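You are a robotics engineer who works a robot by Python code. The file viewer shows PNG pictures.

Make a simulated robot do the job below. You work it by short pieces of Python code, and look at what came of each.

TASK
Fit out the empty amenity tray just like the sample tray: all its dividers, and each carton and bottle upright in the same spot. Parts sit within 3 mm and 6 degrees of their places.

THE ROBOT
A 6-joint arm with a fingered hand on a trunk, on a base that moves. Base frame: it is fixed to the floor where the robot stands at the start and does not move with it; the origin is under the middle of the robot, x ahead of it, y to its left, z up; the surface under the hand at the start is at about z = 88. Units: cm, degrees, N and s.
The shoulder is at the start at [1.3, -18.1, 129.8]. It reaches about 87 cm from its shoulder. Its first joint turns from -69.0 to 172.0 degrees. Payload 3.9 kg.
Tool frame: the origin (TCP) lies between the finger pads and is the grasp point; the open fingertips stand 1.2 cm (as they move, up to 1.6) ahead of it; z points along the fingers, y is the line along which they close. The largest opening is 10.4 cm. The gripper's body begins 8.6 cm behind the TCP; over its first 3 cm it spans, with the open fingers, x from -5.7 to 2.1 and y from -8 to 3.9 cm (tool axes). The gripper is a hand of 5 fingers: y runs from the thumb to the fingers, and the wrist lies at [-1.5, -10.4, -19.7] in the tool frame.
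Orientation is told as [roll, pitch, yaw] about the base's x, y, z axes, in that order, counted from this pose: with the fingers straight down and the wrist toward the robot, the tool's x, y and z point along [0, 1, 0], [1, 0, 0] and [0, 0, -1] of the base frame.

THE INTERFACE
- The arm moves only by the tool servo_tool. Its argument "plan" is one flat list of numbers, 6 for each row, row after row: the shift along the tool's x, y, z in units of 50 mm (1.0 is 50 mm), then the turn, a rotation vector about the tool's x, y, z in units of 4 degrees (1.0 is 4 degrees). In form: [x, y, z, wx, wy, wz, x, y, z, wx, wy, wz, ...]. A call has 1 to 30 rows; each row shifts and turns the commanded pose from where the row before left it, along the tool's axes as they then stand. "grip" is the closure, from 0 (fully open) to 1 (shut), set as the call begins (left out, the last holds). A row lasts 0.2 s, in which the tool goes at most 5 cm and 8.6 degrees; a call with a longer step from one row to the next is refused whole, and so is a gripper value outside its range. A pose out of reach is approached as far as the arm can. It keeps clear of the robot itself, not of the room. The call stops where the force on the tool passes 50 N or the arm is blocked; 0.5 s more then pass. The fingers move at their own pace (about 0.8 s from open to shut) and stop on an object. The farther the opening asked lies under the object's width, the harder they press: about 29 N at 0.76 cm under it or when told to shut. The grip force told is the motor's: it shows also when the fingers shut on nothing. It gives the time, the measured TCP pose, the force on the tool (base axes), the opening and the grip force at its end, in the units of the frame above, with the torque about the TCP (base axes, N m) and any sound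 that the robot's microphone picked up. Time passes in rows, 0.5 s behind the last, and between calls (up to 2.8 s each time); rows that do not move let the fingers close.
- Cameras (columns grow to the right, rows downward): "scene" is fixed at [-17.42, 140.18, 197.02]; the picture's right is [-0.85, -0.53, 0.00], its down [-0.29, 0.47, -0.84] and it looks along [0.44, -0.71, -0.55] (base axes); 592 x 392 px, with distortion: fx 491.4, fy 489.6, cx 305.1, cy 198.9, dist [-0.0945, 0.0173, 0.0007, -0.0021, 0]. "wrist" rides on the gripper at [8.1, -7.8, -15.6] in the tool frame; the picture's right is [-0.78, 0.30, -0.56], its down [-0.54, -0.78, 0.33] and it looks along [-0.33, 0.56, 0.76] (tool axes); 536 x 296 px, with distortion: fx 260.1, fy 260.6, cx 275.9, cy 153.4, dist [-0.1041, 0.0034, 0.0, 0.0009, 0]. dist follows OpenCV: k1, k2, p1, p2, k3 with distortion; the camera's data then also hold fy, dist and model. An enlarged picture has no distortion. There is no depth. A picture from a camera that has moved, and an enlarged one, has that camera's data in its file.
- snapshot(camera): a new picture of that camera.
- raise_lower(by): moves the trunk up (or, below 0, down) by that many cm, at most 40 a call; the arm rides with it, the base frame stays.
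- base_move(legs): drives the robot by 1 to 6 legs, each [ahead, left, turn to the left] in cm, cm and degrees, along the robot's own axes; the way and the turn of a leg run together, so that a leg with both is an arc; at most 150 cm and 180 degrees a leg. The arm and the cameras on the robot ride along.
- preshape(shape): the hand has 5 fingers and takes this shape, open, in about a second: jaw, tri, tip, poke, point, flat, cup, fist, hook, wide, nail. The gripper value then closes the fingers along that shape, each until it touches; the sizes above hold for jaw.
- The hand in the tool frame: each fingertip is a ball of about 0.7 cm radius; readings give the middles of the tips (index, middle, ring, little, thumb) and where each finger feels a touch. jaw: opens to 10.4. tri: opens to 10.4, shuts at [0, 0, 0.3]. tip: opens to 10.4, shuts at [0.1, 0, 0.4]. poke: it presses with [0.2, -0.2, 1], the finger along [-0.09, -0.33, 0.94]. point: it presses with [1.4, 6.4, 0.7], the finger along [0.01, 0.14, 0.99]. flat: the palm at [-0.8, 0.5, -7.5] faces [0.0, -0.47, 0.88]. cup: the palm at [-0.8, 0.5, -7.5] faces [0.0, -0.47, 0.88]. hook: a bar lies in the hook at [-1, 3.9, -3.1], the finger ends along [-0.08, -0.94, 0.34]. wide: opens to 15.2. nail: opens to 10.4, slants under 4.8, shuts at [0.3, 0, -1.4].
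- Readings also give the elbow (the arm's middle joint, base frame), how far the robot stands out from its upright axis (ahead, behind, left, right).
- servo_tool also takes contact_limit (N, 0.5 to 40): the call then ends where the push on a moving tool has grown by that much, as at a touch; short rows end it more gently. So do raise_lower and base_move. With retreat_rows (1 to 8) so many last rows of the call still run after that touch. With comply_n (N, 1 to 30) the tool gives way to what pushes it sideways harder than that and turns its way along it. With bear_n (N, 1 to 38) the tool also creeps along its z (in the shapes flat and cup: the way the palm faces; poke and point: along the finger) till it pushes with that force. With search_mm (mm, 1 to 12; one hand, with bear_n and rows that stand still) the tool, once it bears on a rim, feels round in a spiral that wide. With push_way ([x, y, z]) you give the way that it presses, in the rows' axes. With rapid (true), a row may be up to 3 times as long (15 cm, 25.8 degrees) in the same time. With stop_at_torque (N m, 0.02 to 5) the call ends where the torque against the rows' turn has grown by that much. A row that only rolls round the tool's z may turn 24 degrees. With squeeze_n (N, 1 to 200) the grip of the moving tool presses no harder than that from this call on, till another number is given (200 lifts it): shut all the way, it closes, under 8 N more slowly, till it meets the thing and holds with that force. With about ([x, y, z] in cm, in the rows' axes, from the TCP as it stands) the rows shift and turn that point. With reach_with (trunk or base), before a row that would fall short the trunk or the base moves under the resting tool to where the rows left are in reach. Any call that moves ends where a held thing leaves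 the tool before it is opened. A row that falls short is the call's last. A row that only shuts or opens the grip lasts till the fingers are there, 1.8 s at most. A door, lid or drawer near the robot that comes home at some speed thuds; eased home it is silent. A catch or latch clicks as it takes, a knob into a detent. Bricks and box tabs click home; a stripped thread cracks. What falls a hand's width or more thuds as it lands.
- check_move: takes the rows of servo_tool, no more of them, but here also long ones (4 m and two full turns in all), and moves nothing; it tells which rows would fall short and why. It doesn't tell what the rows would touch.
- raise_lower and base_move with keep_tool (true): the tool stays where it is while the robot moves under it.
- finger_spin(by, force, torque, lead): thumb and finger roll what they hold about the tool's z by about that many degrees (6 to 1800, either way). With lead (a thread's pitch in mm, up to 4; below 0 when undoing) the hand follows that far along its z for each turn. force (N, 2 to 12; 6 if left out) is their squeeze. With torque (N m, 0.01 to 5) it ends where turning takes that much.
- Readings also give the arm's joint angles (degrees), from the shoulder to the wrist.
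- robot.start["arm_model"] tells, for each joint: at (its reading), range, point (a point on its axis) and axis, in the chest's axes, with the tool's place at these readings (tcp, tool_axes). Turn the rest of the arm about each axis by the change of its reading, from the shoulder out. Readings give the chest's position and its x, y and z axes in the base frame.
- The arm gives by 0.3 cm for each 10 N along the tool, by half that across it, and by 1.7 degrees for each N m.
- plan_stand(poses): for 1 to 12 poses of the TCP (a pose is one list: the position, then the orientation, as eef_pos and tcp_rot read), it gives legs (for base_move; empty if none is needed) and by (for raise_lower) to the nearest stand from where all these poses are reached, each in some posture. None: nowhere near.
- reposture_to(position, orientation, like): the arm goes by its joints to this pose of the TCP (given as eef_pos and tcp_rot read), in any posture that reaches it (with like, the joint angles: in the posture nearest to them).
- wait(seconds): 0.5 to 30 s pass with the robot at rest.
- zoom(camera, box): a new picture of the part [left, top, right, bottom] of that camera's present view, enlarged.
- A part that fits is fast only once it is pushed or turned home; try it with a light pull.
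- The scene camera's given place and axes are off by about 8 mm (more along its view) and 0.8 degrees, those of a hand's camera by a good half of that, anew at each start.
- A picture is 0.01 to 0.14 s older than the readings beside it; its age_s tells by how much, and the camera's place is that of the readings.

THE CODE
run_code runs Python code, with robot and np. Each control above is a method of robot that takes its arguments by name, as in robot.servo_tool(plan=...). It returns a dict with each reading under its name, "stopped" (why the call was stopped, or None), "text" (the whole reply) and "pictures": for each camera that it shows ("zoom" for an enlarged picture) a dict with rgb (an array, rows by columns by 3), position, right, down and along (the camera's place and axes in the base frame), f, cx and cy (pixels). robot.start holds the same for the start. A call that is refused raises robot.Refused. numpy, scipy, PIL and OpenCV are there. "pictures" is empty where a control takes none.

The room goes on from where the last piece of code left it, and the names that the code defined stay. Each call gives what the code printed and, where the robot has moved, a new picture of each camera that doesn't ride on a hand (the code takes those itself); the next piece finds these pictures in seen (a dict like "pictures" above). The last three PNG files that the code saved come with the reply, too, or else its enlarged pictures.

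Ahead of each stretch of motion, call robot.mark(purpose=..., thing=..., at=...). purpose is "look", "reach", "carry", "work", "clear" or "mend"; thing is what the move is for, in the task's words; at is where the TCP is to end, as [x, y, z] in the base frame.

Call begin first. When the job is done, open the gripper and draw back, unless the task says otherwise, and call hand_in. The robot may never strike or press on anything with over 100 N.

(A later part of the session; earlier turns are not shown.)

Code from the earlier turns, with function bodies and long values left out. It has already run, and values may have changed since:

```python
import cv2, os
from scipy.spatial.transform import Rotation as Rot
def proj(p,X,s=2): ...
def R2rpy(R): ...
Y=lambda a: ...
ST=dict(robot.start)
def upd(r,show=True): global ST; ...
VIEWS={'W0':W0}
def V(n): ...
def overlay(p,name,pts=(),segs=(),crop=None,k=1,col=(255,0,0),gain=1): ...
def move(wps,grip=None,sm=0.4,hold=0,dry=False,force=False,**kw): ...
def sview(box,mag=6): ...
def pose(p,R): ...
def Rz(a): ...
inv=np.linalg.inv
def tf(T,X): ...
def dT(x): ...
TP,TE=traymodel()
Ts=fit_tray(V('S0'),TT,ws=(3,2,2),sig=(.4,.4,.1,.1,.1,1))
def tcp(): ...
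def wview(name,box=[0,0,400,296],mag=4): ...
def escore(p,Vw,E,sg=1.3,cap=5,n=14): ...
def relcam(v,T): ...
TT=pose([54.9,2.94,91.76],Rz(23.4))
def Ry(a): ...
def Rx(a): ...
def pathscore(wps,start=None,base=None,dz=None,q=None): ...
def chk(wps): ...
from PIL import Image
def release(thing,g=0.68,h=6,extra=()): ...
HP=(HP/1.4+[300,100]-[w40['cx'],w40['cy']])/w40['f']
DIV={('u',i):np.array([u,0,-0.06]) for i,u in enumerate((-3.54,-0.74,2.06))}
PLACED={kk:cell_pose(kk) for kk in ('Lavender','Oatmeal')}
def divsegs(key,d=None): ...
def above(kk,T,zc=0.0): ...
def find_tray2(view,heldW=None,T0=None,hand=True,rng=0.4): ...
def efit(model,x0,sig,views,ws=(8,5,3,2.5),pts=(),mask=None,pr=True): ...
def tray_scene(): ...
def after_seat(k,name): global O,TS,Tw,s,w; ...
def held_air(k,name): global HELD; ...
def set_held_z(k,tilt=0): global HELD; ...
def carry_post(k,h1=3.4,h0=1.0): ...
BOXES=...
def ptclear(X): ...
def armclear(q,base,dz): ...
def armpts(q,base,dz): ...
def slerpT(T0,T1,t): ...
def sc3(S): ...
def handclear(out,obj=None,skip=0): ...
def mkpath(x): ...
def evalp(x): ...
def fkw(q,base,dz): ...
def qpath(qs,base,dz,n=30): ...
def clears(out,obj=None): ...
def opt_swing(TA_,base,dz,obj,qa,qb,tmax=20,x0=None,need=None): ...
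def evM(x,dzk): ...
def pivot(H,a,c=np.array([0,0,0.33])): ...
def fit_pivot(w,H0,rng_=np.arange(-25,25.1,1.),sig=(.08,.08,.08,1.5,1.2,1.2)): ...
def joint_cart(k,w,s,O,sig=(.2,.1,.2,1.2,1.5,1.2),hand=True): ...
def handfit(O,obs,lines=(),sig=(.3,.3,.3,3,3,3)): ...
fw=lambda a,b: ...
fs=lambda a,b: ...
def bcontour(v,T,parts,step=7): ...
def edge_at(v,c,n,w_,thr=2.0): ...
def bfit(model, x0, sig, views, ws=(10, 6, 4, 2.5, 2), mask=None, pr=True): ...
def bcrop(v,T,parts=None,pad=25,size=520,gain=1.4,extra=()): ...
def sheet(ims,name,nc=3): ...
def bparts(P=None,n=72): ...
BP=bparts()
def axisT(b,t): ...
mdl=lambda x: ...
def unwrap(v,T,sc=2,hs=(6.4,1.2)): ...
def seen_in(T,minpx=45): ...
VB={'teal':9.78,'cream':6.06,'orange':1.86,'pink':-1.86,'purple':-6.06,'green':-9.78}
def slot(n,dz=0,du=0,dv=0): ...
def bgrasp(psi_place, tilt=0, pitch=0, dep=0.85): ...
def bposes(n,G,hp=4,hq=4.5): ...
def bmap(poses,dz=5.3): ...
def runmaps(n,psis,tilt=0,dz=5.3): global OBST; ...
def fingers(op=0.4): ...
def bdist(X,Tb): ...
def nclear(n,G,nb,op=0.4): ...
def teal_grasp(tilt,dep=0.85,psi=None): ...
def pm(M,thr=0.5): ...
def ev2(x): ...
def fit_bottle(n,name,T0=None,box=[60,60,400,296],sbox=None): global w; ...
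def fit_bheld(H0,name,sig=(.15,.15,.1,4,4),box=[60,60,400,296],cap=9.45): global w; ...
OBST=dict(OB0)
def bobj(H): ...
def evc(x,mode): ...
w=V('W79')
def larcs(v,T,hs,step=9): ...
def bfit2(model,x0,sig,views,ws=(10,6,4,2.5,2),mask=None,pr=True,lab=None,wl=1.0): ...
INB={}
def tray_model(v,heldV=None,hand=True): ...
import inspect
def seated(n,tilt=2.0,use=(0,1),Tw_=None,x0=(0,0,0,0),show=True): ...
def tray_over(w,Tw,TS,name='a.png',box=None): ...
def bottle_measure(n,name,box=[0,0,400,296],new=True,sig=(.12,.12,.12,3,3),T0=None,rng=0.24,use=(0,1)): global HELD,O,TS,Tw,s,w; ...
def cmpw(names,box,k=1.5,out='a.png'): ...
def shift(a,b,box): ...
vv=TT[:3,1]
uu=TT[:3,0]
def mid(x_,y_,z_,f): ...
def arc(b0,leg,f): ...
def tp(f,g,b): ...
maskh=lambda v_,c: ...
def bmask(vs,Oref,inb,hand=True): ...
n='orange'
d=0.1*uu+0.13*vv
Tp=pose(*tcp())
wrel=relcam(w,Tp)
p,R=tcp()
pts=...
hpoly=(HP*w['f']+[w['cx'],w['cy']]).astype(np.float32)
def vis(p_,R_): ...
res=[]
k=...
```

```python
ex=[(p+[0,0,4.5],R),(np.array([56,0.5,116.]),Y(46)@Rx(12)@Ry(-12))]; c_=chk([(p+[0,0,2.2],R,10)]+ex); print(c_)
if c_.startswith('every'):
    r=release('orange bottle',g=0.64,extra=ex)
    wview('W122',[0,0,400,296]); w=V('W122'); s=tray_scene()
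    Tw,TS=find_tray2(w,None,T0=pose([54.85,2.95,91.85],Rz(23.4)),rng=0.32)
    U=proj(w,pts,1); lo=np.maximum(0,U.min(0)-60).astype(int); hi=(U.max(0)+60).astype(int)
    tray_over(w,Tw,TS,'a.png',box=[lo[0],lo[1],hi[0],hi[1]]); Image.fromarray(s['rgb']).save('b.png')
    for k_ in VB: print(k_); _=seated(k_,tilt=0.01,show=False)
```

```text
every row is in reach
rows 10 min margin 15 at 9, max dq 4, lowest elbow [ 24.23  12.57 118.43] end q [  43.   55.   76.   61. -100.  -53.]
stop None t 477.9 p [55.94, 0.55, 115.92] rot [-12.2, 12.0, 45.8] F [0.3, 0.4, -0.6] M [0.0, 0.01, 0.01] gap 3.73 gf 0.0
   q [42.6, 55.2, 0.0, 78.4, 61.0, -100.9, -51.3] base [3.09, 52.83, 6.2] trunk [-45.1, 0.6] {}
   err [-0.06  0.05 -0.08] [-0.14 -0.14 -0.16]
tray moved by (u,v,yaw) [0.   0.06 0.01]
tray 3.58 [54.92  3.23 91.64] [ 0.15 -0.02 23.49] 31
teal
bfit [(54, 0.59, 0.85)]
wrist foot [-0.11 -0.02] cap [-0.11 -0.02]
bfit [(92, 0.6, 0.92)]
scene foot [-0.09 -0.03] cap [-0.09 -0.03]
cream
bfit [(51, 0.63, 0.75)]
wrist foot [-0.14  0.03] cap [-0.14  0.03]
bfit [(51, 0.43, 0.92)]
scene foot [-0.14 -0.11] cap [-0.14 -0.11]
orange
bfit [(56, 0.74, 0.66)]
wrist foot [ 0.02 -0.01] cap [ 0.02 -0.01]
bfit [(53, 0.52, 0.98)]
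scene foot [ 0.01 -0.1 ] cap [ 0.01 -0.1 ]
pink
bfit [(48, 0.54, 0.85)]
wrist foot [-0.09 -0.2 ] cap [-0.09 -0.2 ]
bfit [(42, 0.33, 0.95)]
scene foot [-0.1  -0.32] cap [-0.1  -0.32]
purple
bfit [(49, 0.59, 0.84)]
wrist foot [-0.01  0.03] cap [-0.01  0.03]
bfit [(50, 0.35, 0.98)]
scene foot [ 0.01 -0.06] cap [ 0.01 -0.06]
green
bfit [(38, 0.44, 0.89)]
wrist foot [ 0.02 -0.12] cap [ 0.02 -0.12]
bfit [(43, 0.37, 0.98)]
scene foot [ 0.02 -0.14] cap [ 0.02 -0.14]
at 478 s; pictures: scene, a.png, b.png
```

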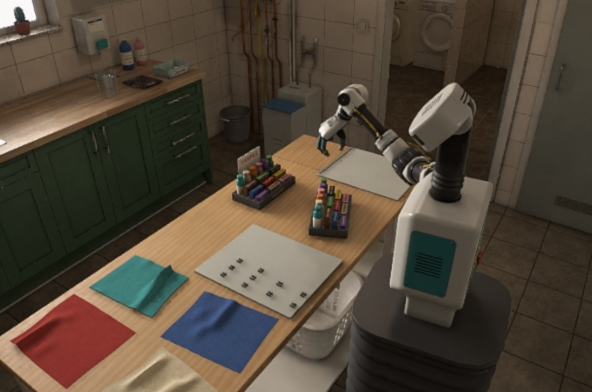

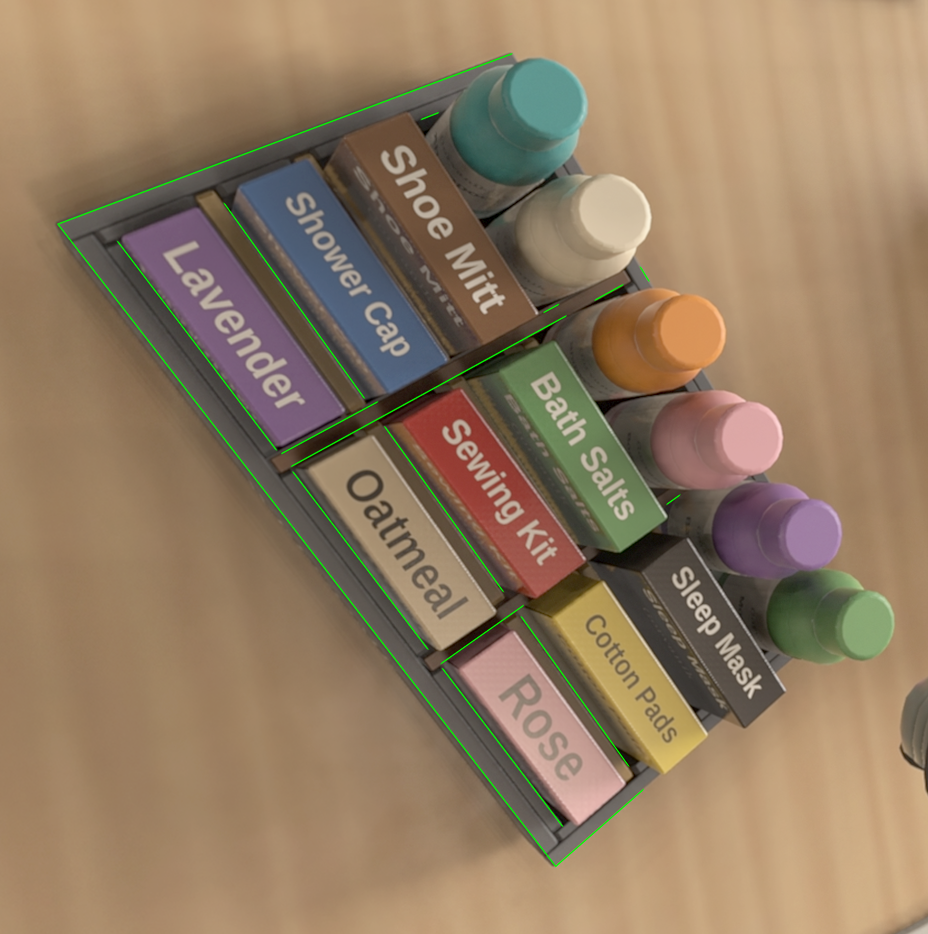

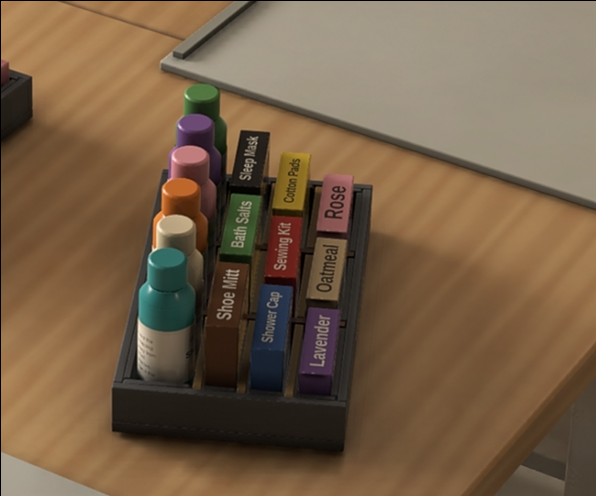

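```python
TSm=BOXES['sample'][0]; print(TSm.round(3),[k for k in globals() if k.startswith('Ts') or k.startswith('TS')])
ss=sview([225,140,305,215]); Image.fromarray((255*(ss['rgb']/255.)**(1/1.3)).astype(np.uint8)).resize((ss['rgb'].shape[1]*2,ss['rgb'].shape[0]*2),Image.BICUBIC).save('a.png')
caps=np.array([tf(TSm,[4.25,VB[k],0])*[1,1,0]+[0,0,98.7] for k in VB])
for nm in VIEWS:
    try: v=V(nm)
    except Exception as e: continue
    if 'position' not in v: continue
    dd=caps-v['position']; 
    if (dd@v['along']).min()<3: continue
    U=proj(v,caps,1); H_,W_=v['rgb'].shape[:2]; ok=[0<=a<W_ and 0<=b<H_ and v['rgb'][int(b),int(a)].sum()>0 and (nm[0]!='W' or cv2.pointPolygonTest((HP*v['f']+[v['cx'],v['cy']]).astype(np.float32),(float(a),float(b)),True)<0) for a,b in U]
    if sum(ok)>=2: c=tf(inv(TSm),v['position']); print(nm,''.join('x' if o else '.' for o in ok),'cam in sample frame',c.round(0),'px/cm',round(v['f']/np.linalg.norm(dd[2]),1))
```

```text
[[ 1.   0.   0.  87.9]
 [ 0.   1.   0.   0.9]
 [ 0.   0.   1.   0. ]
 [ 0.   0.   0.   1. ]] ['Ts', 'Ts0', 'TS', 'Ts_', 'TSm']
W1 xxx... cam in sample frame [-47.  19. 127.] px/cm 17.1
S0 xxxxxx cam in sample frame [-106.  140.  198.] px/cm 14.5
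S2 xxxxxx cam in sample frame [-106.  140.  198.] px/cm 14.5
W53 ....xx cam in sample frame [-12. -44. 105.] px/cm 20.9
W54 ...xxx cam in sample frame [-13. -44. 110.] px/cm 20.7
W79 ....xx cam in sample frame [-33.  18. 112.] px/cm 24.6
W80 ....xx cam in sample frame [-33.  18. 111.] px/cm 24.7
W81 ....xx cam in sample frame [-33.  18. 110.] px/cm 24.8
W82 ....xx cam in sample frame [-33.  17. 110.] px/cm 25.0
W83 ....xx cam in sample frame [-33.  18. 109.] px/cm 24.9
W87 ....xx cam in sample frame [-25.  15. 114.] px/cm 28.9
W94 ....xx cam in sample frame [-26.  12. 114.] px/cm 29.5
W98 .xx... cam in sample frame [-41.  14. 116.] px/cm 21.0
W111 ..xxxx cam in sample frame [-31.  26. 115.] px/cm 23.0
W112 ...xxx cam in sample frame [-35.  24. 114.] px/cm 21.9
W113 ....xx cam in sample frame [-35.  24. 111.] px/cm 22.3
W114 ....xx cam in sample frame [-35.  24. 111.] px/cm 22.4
at 478 s; pictures: a.png
```

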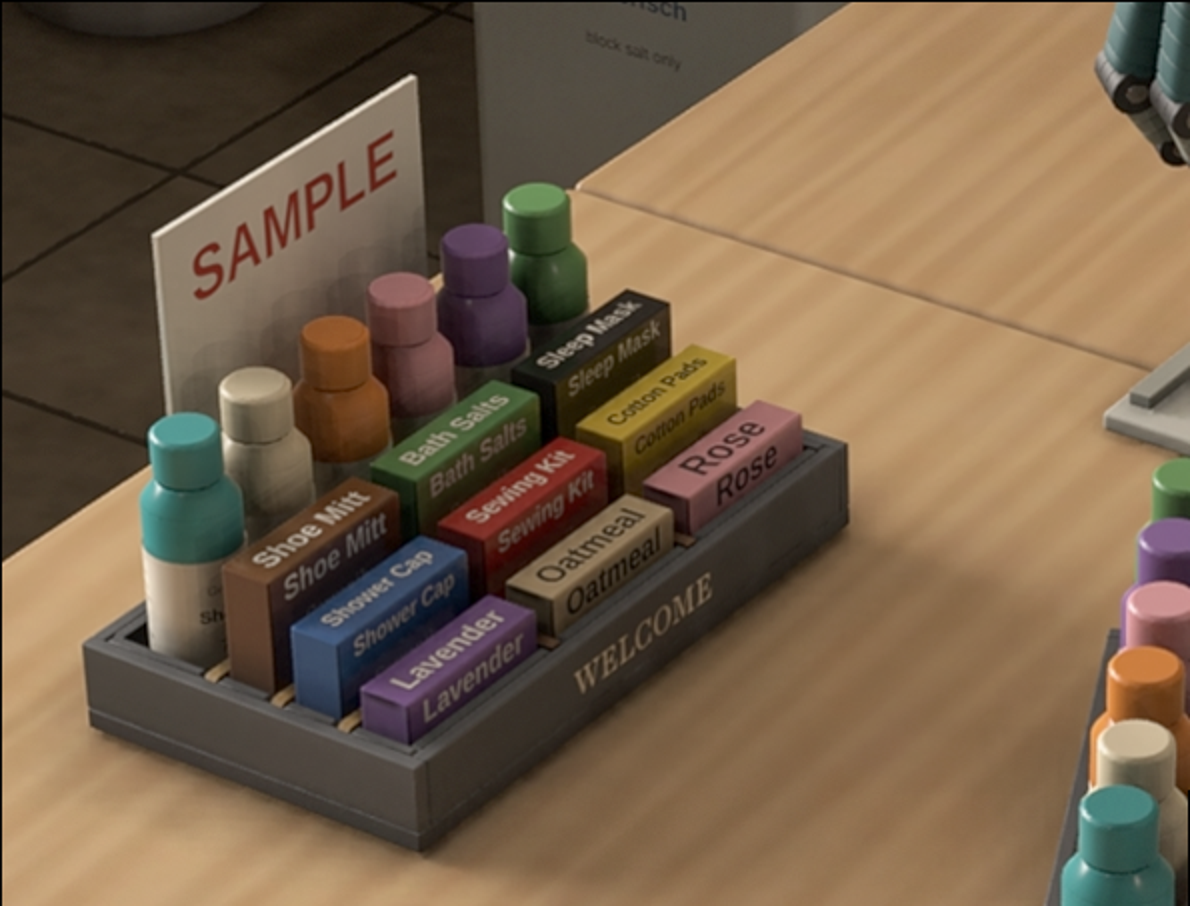

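```python
print(Ts.round(3)); print(TP[:8],TE[:12])
L_,W2=7.055,12.58; hb=-3.62
SP=np.array([[-L_,W2,0],[L_,W2,0],[-L_,-W2,0],[L_,-W2,0],[-L_,W2,hb],[L_,W2,hb],[-L_,-W2,hb],[-L_,-W2+5.0,0],[L_,W2-3,0],[-L_+3,-W2,0]])
SE=[(0,1),(0,2),(0,4),(1,5),(2,6),(4,5),(4,6),(1,8),(2,9)]
T0s=pose([87.9,0.9,Ts[2,3]],np.eye(3))
cs=sorted([(escore(ss,tf(T0s@dT(np.array([a,b,0,0,0,c])),SP),SE,1.3,4),a,b,c) for a in np.arange(-.6,.61,.15) for b in np.arange(-.6,.61,.15) for c in np.arange(-3,3.1,.75)],reverse=True)[:3]; print(cs)
T1s=T0s@dT(np.array([cs[0][1],cs[0][2],0,0,0,cs[0][3]]))
x=efit(lambda x:(tf(T1s@dT(x),SP),SE),np.zeros(6),(.3,.3,.2,.001,.001,1),[ss],ws=(4,2.5,2)); TSA=T1s@dT(x); print(TSA[:3,3],np.degrees(np.arctan2(TSA[1,0],TSA[0,0])))
overlay(ss,'a.png',segs=[(tf(TSA,SP[i]),tf(TSA,SP[j])) for i,j in SE],crop=(20,80,450,440),k=3,gain=1.5,col=(0,255,0))
v_=relcam(ss,TSA); v_['step']=4; v_['wsc']=0.5; ims=[]
for k_ in VB:
    mk=lambda x:slot(k_,0,x[0],x[1]); m0=bmask([v_],slot(k_),[slot(m) for m in VB if m!=k_])
    x=bfit(lambda x:([mk(x)],BP),np.zeros(2),(.5,.5),[v_],ws=(8,6,4,2.5,2),mask=m0); print(k_,x.round(2)); ims.append(bcrop(v_,mk(x),BP,pad=15,size=420))
sheet(ims,'b.png',3)
```

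```text
[[ 0.92 -0.4  -0.   55.12]
 [ 0.4   0.92  0.    2.65]
 [ 0.   -0.    1.   91.57]
 [ 0.    0.    0.    1.  ]]
[[ -7.05 -12.58   0.  ]
 [ -7.05  12.58   0.  ]
 [ -7.05 -12.58   0.  ]
 [  7.05 -12.58   0.  ]
 [ -6.2  -11.66  -0.03]
 [ -3.95 -11.66  -0.03]
 [ -3.13 -11.66  -0.03]
 [ -1.15 -11.66  -0.03]] [(0, 1), (2, 3), (4, 5), (6, 7), (8, 9), (10, 11), (12, 13), (14, 15), (16, 17), (18, 19), (20, 21), (22, 23)]
[(4.0, np.float64(0.30000000000000016), np.float64(-0.29999999999999993), np.float64(-1.5)), (3.9908573091884656, np.float64(0.30000000000000016), np.float64(-0.1499999999999999), np.float64(-1.5)), (3.9818526350119474, np.float64(0.4500000000000003), np.float64(-0.29999999999999993), np.float64(-1.5))]
fit [(107, 0.41, 0.98)] []
[88.11  0.78 91.72] -1.6433019096597155
bfit [(49, 0.63, 1.0)]
teal [ 0.17 -0.26]
bfit [(26, 0.29, 1.0)]
cream [ 0.16 -0.23]
bfit [(26, 0.27, 1.0)]
orange [ 0.14 -0.29]
bfit [(25, 0.32, 0.96)]
pink [ 0.15 -0.25]
bfit [(26, 0.34, 1.0)]
purple [ 0.19 -0.28]
bfit [(24, 0.22, 1.0)]
green [ 0.21 -0.22]
at 478 s; pictures: a.png, b.png
```

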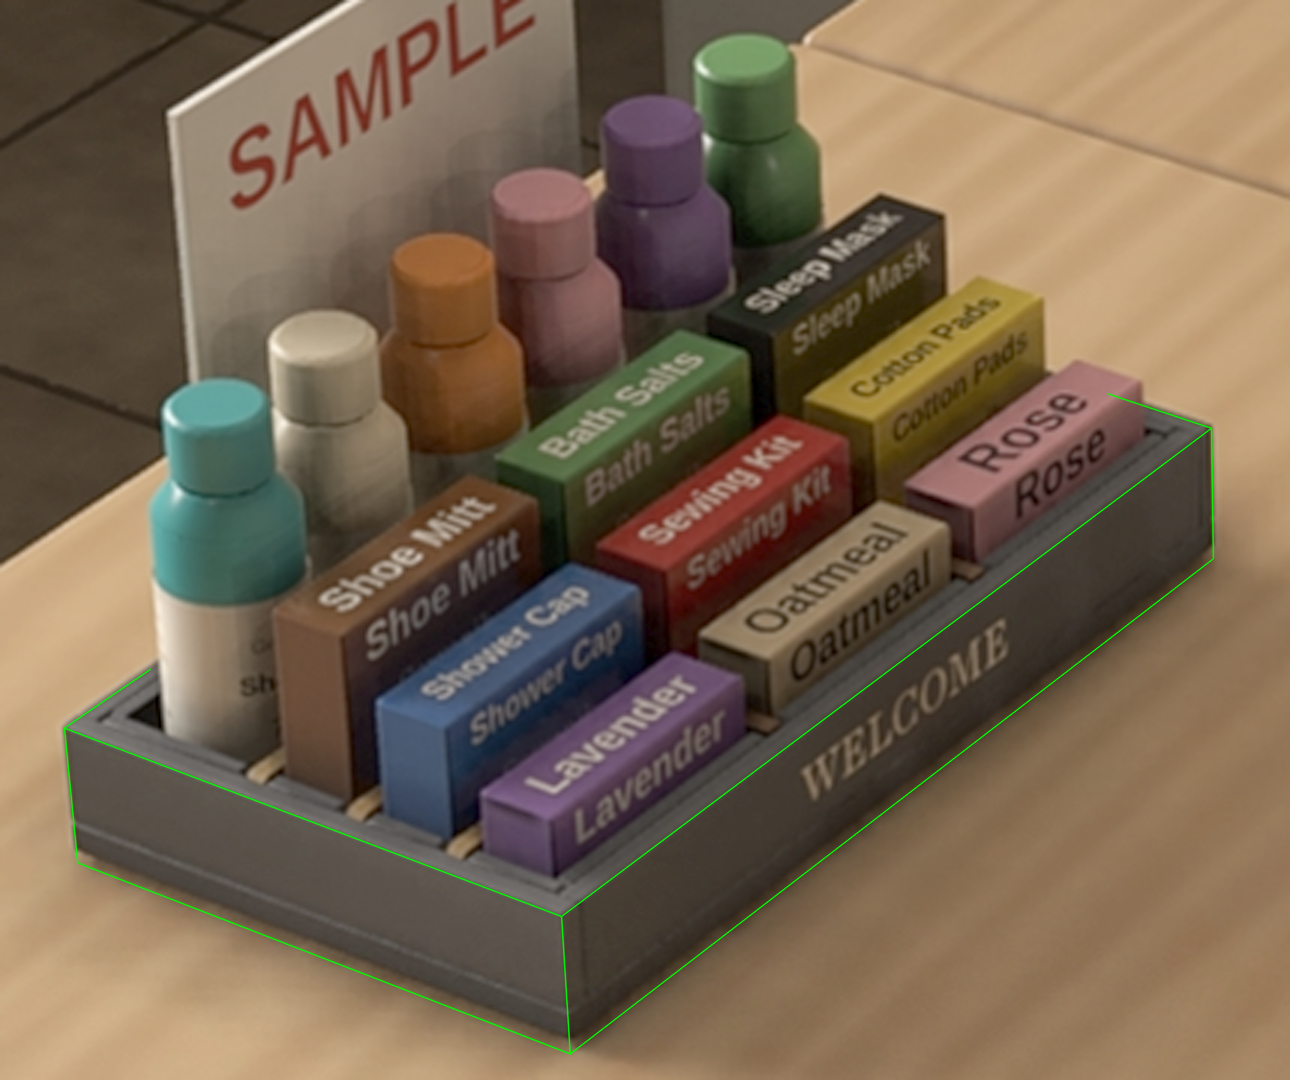

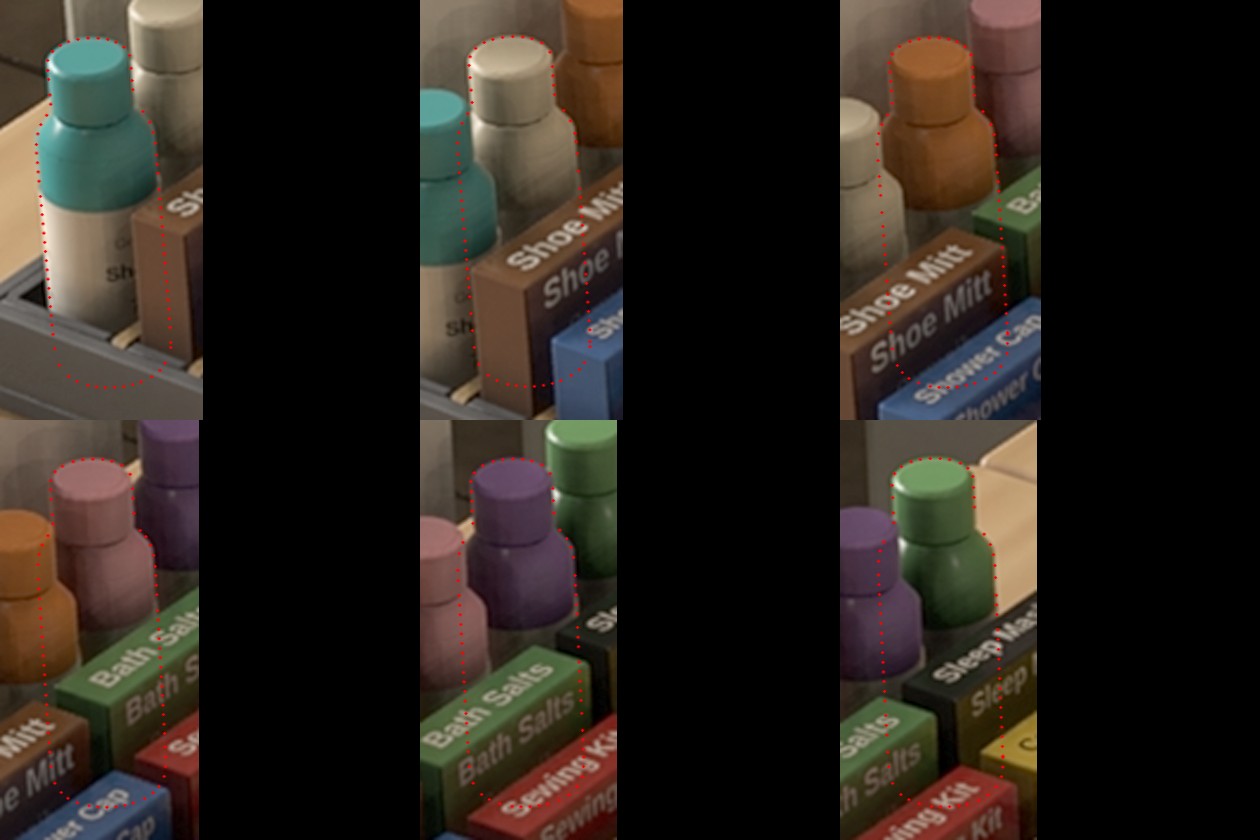

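```python
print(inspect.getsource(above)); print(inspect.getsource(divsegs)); print(DIV)
for kk,T in PLACED.items(): print(kk,T[:3,3].round(2),Rot.from_matrix(T[:3,:3]).as_euler('xyz',degrees=True).round(1),above(kk,T).min(0).round(2),above(kk,T).max(0).round(2))
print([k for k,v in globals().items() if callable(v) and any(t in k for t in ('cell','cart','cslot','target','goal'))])
```

```text
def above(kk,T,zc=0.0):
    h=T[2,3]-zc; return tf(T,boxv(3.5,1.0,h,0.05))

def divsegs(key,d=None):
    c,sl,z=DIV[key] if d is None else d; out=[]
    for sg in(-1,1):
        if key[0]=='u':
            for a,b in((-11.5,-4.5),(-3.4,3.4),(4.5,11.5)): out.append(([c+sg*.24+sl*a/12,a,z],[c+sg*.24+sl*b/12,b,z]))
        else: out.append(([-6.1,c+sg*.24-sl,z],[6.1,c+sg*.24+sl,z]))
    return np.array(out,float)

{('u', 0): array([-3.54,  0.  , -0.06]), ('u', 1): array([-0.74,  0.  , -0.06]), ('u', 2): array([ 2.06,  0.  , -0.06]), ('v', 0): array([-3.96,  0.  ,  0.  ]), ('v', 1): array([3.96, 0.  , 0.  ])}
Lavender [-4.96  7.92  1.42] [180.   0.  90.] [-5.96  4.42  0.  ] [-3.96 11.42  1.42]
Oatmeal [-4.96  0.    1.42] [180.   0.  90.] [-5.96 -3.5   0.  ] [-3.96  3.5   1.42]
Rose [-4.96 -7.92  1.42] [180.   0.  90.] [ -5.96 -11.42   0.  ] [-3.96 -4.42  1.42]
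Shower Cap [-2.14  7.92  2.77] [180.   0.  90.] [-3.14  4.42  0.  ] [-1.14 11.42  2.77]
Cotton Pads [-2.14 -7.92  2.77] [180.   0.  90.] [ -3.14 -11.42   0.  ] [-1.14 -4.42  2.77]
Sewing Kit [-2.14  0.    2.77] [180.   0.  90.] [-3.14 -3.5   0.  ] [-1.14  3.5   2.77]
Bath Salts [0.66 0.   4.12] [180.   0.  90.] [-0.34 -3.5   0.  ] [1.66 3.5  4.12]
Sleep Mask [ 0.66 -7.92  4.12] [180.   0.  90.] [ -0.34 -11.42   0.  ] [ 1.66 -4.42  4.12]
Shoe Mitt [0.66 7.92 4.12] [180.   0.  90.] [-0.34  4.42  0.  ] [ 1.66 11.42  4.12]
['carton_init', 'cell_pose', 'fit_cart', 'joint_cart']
at 478 s; pictures: none, as the robot has not moved
```

```python
def topfit(v,kk,sig=(.3,.3,.001,1.5),ws=(6,4,2.5,2)):
    T=PLACED[kk]; Q=np.array([[3.5,1,0],[3.5,-1,0],[-3.5,-1,0],[-3.5,1,0]]); E=[(0,1),(1,2),(2,3),(3,0)]
    mk=lambda x:pose([x[0],x[1],x[2]],np.eye(3))@T@pose([0,0,0],Rz(x[3]))
    x=efit(lambda x:(tf(mk(x),Q),E),np.zeros(4),sig,[v],ws=ws,pr=False); X=tf(mk(x),Q); return x,[(X[i],X[j]) for i,j in E]
vw=relcam(w,Tw); vs_=relcam(s,Ts); vsa=relcam(ss,TSA); vs_['step']=vsa['step']=4
SG=[[],[],[]]
for kk in PLACED:
    o=[topfit(vw,kk,ws=(10,6,4,2.5)),topfit(vs_,kk,ws=(4,2.5,2)),topfit(vsa,kk,ws=(4,2.5,2))]
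    print(f'{kk:12s} wrist',o[0][0][[0,1,3]].round(2),'scene',o[1][0][[0,1,3]].round(2),'| sample',o[2][0][[0,1,3]].round(2))
    for g_,z in zip(SG,o): g_+=z[1]
overlay(vw,'a.png',segs=SG[0],crop=(lo[0],lo[1],hi[0],hi[1]),k=1.4,gain=1.5,col=(0,255,0))
overlay(vsa,'b.png',segs=SG[2],crop=(20,80,450,440),k=3,gain=1.5,col=(0,255,0))
overlay(vs_,'c.png',segs=SG[1],crop=(100,70,400,460),k=3,gain=1.5,col=(0,255,0))
```

```text
Lavender     wrist [-0.17  0.03  0.08] scene [-0.18  0.09  0.4 ] | sample [ 0.08 -0.1  -0.37]
Oatmeal      wrist [-0.01 -0.02  0.88] scene [0.01 0.03 0.98] | sample [ 0.09 -0.11 -0.28]
Rose         wrist [ 0.05  0.09 -0.27] scene [0.05 0.13 0.01] | sample [ 0.09 -0.09 -0.31]
Shower Cap   wrist [ 0.   -0.04 -0.36] scene [-0.   -0.11 -0.22] | sample [ 0.14 -0.13 -0.16]
Cotton Pads  wrist [ 0.19  0.03 -0.73] scene [ 0.16 -0.    0.24] | sample [ 0.17 -0.17 -0.32]
Sewing Kit   wrist [-0.02 -0.03 -1.61] scene [-0.01 -0.08 -1.37] | sample [ 0.16 -0.2  -0.18]
Bath Salts   wrist [-0.04 -0.07 -0.05] scene [-0.02 -0.22  0.63] | sample [ 0.23 -0.28 -0.2 ]
Sleep Mask   wrist [ 0.19 -0.09  0.47] scene [ 0.16 -0.22  0.27] | sample [-0.16 -0.25 -1.61]
Shoe Mitt    wrist [-0.01 -0.06 -0.1 ] scene [ 0.08 -0.2  -0.6 ] | sample [-0.27 -0.24 -0.78]
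at 478 s; pictures: a.png, b.png, c.png
```

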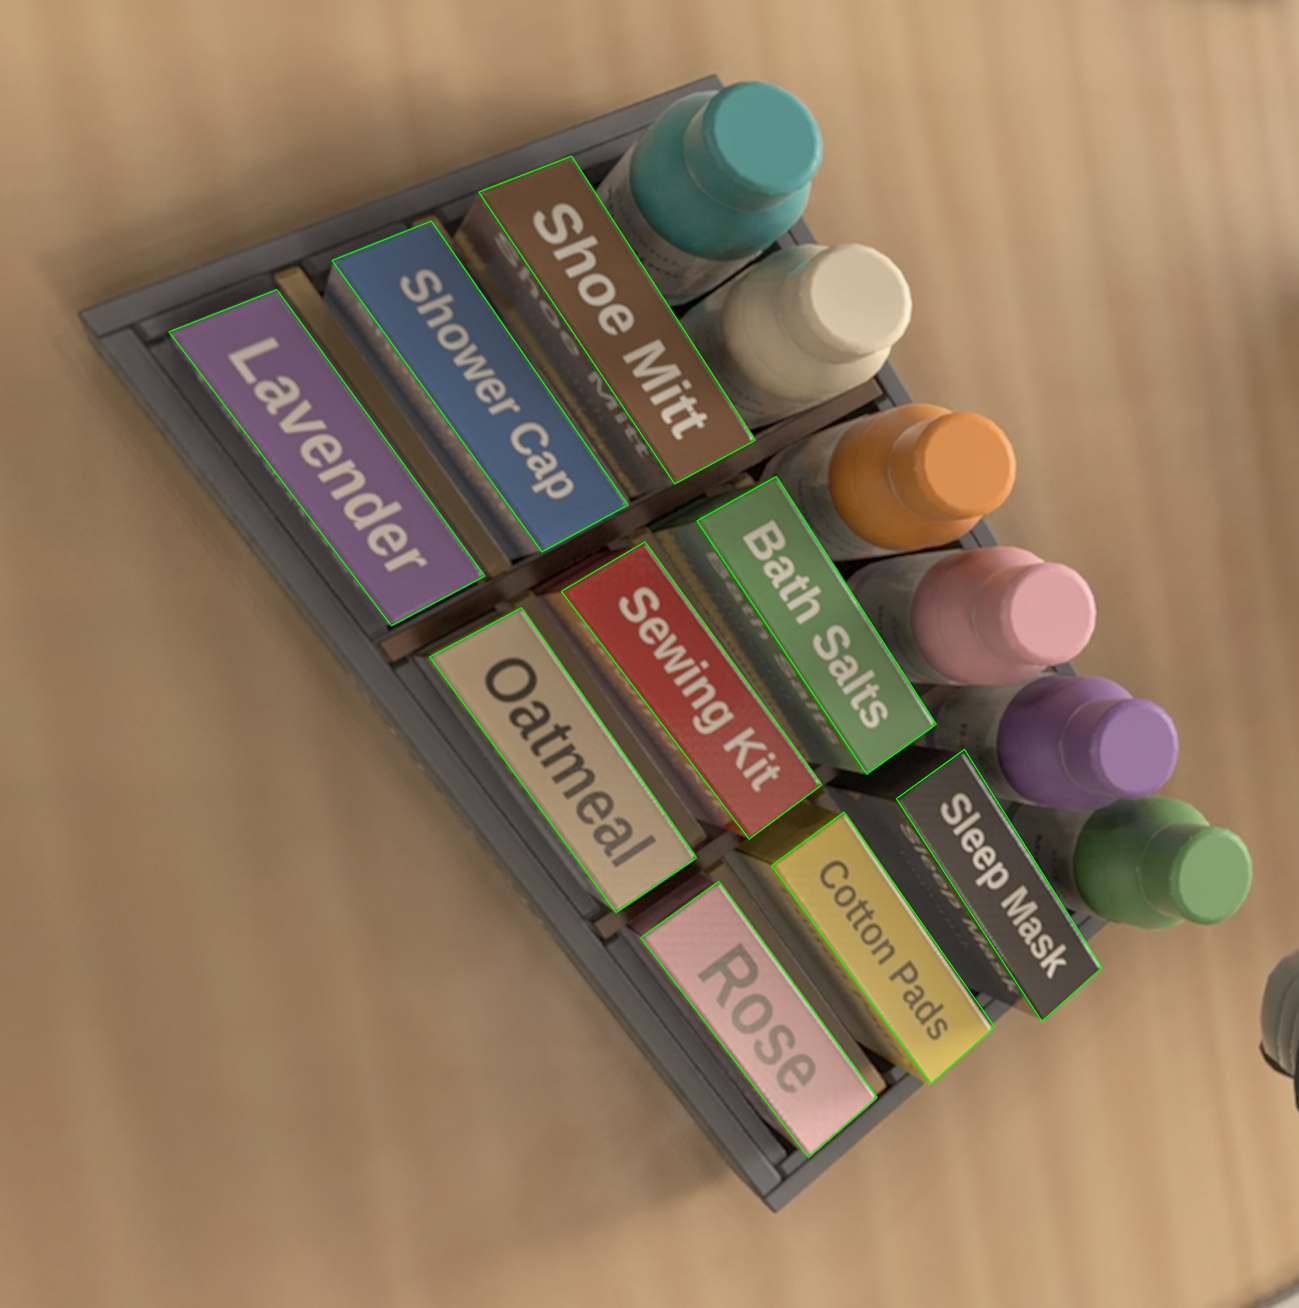

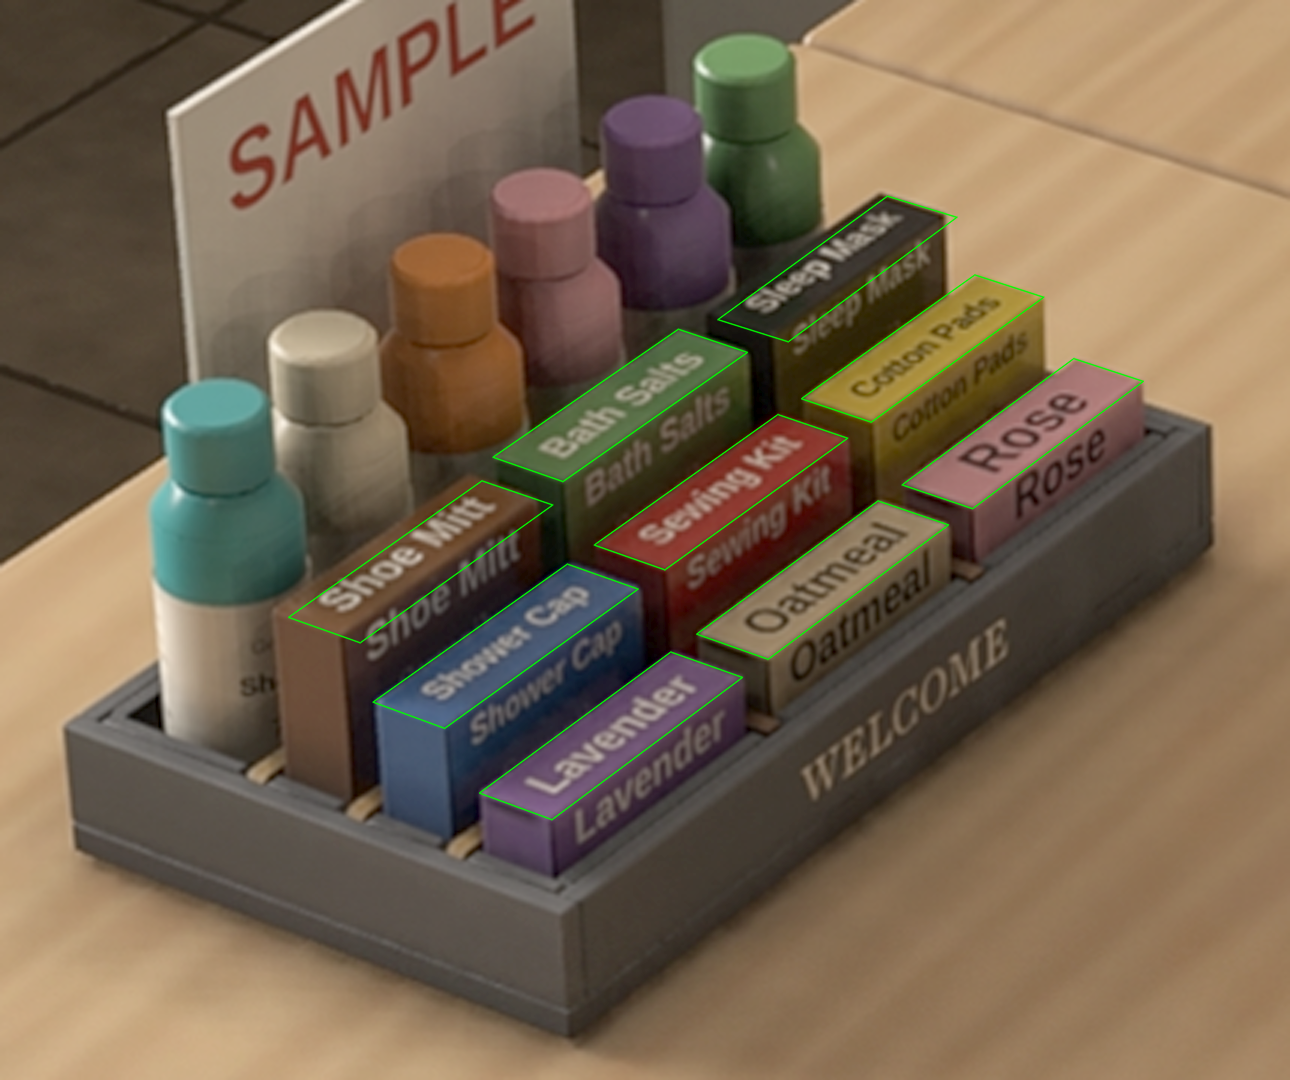

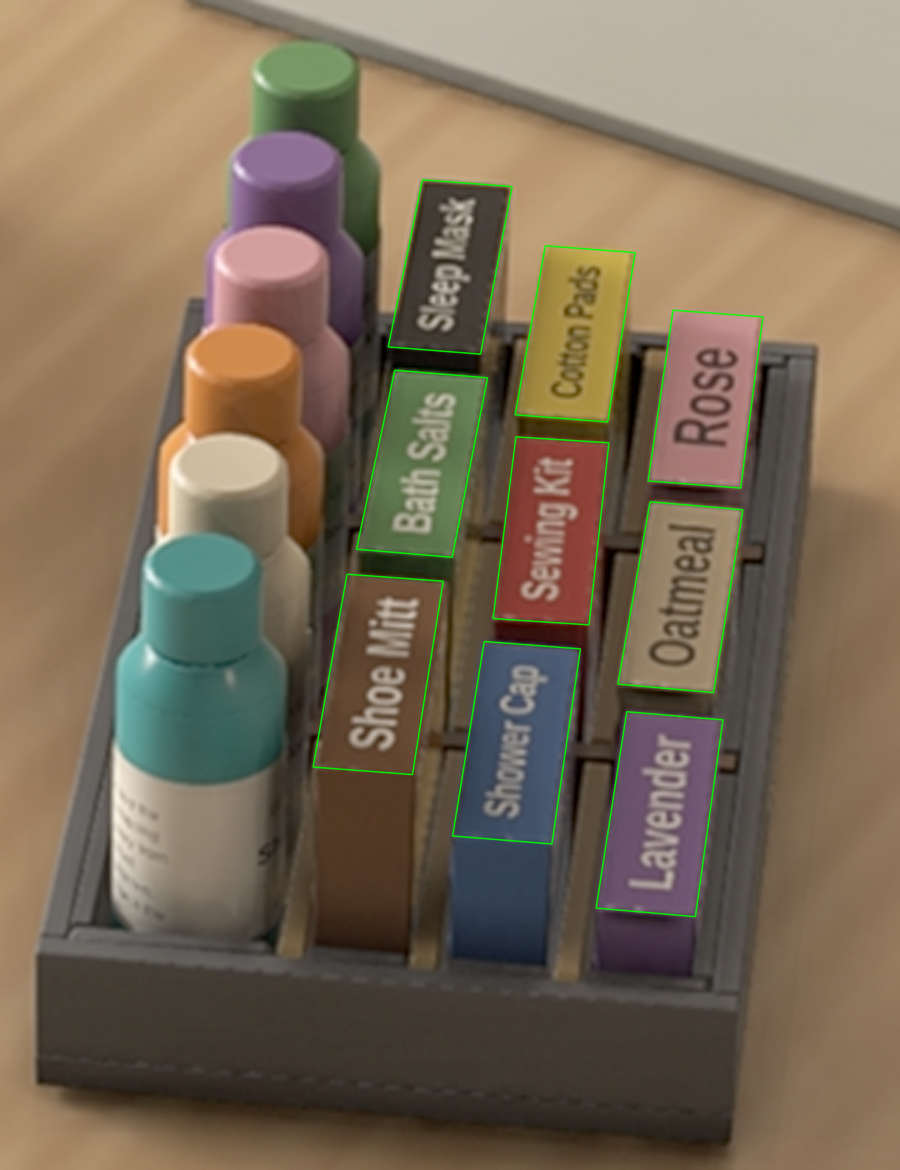

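```python
ST.pop('_T',None); p,R=tcp(); best=None
for tgt in ((52,-2,119),(50,2,119),(52,4,120),(54,0,121)):
    for Rt in (R,Y(35)@Rx(12)@Ry(-12),Y(40)@Rx(12)@Ry(-18)):
        sc_,k=pathscore([(np.array(tgt,float),Rt)]); m=min(sc_[0]/10,sc_[1]/4)
        if best is None or m>best[0]: best=(m,tgt,Rt,sc_)
print(best[0],best[1],R2rpy(best[2]),best[3]); wps=[(np.array(best[1],float),best[2],10)]; c_=chk(wps); print(c_)
robot.mark(purpose="clear",thing="amenity tray",at=list(map(float,best[1])))
if c_.startswith('every') and best[0]>0.8: r=move(wps,grip=0.0)
else: r=upd(robot.servo_tool(plan=[0]*6,grip=0.0))
fin=sview([225,140,380,246],4); Image.fromarray((255*(fin['rgb']/255.)**(1/1.3)).astype(np.uint8)).resize((fin['rgb'].shape[1]*2,fin['rgb'].shape[0]*2),Image.BICUBIC).save('a.png'); s=tray_scene()
```

```text
1.15 (54, 0, 121) [-12.  12.  35.] [12.2  4.6 27. ]
every row is in reach
rows 5 min margin 12 at 4, max dq 5, lowest elbow [ 23.66   9.27 123.4 ] end q [  43.   60.   83.   62. -103.  -39.]
stop None t 479.3 p [53.93, -0.06, 121.09] rot [-11.9, 12.0, 34.7] F [-0.2, -0.2, 0.0] M [-0.02, 0.01, -0.01] gap 10.28 gf 0.1
   q [43.8, 59.3, 0.0, 84.4, 61.3, -104.1, -37.2] base [3.08, 52.83, 6.2] trunk [-45.1, 0.6] {}
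   err [-0.07 -0.06  0.09] [ 0.08  0.06 -0.32]
tray moved by (u,v,yaw) [0.   0.07 0.02]
at 479 s; pictures: scene, a.png
```

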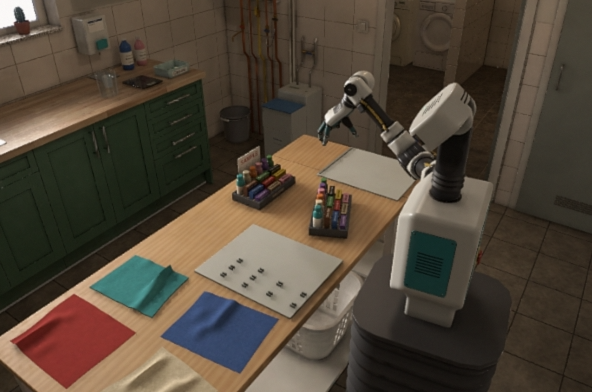

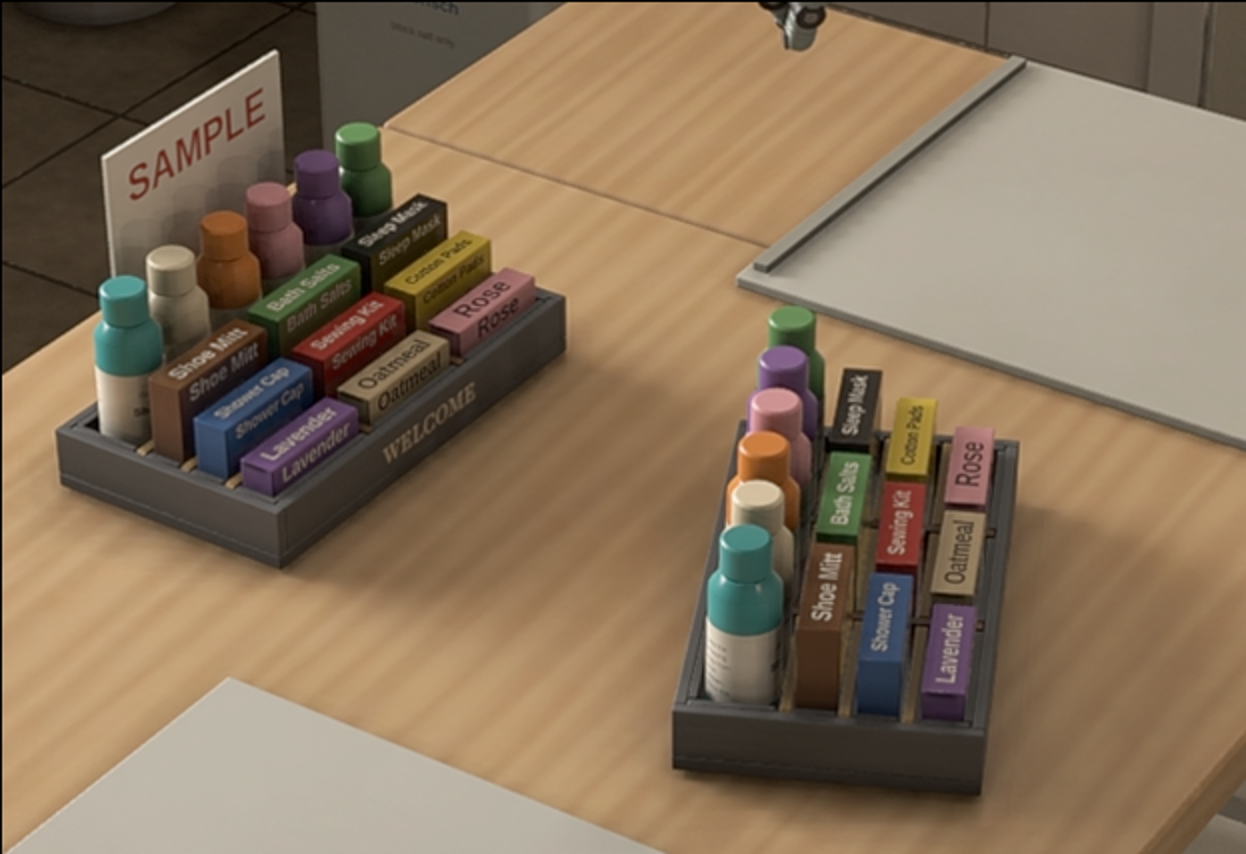

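Request:
hand_in()

```text
Handed in.
```

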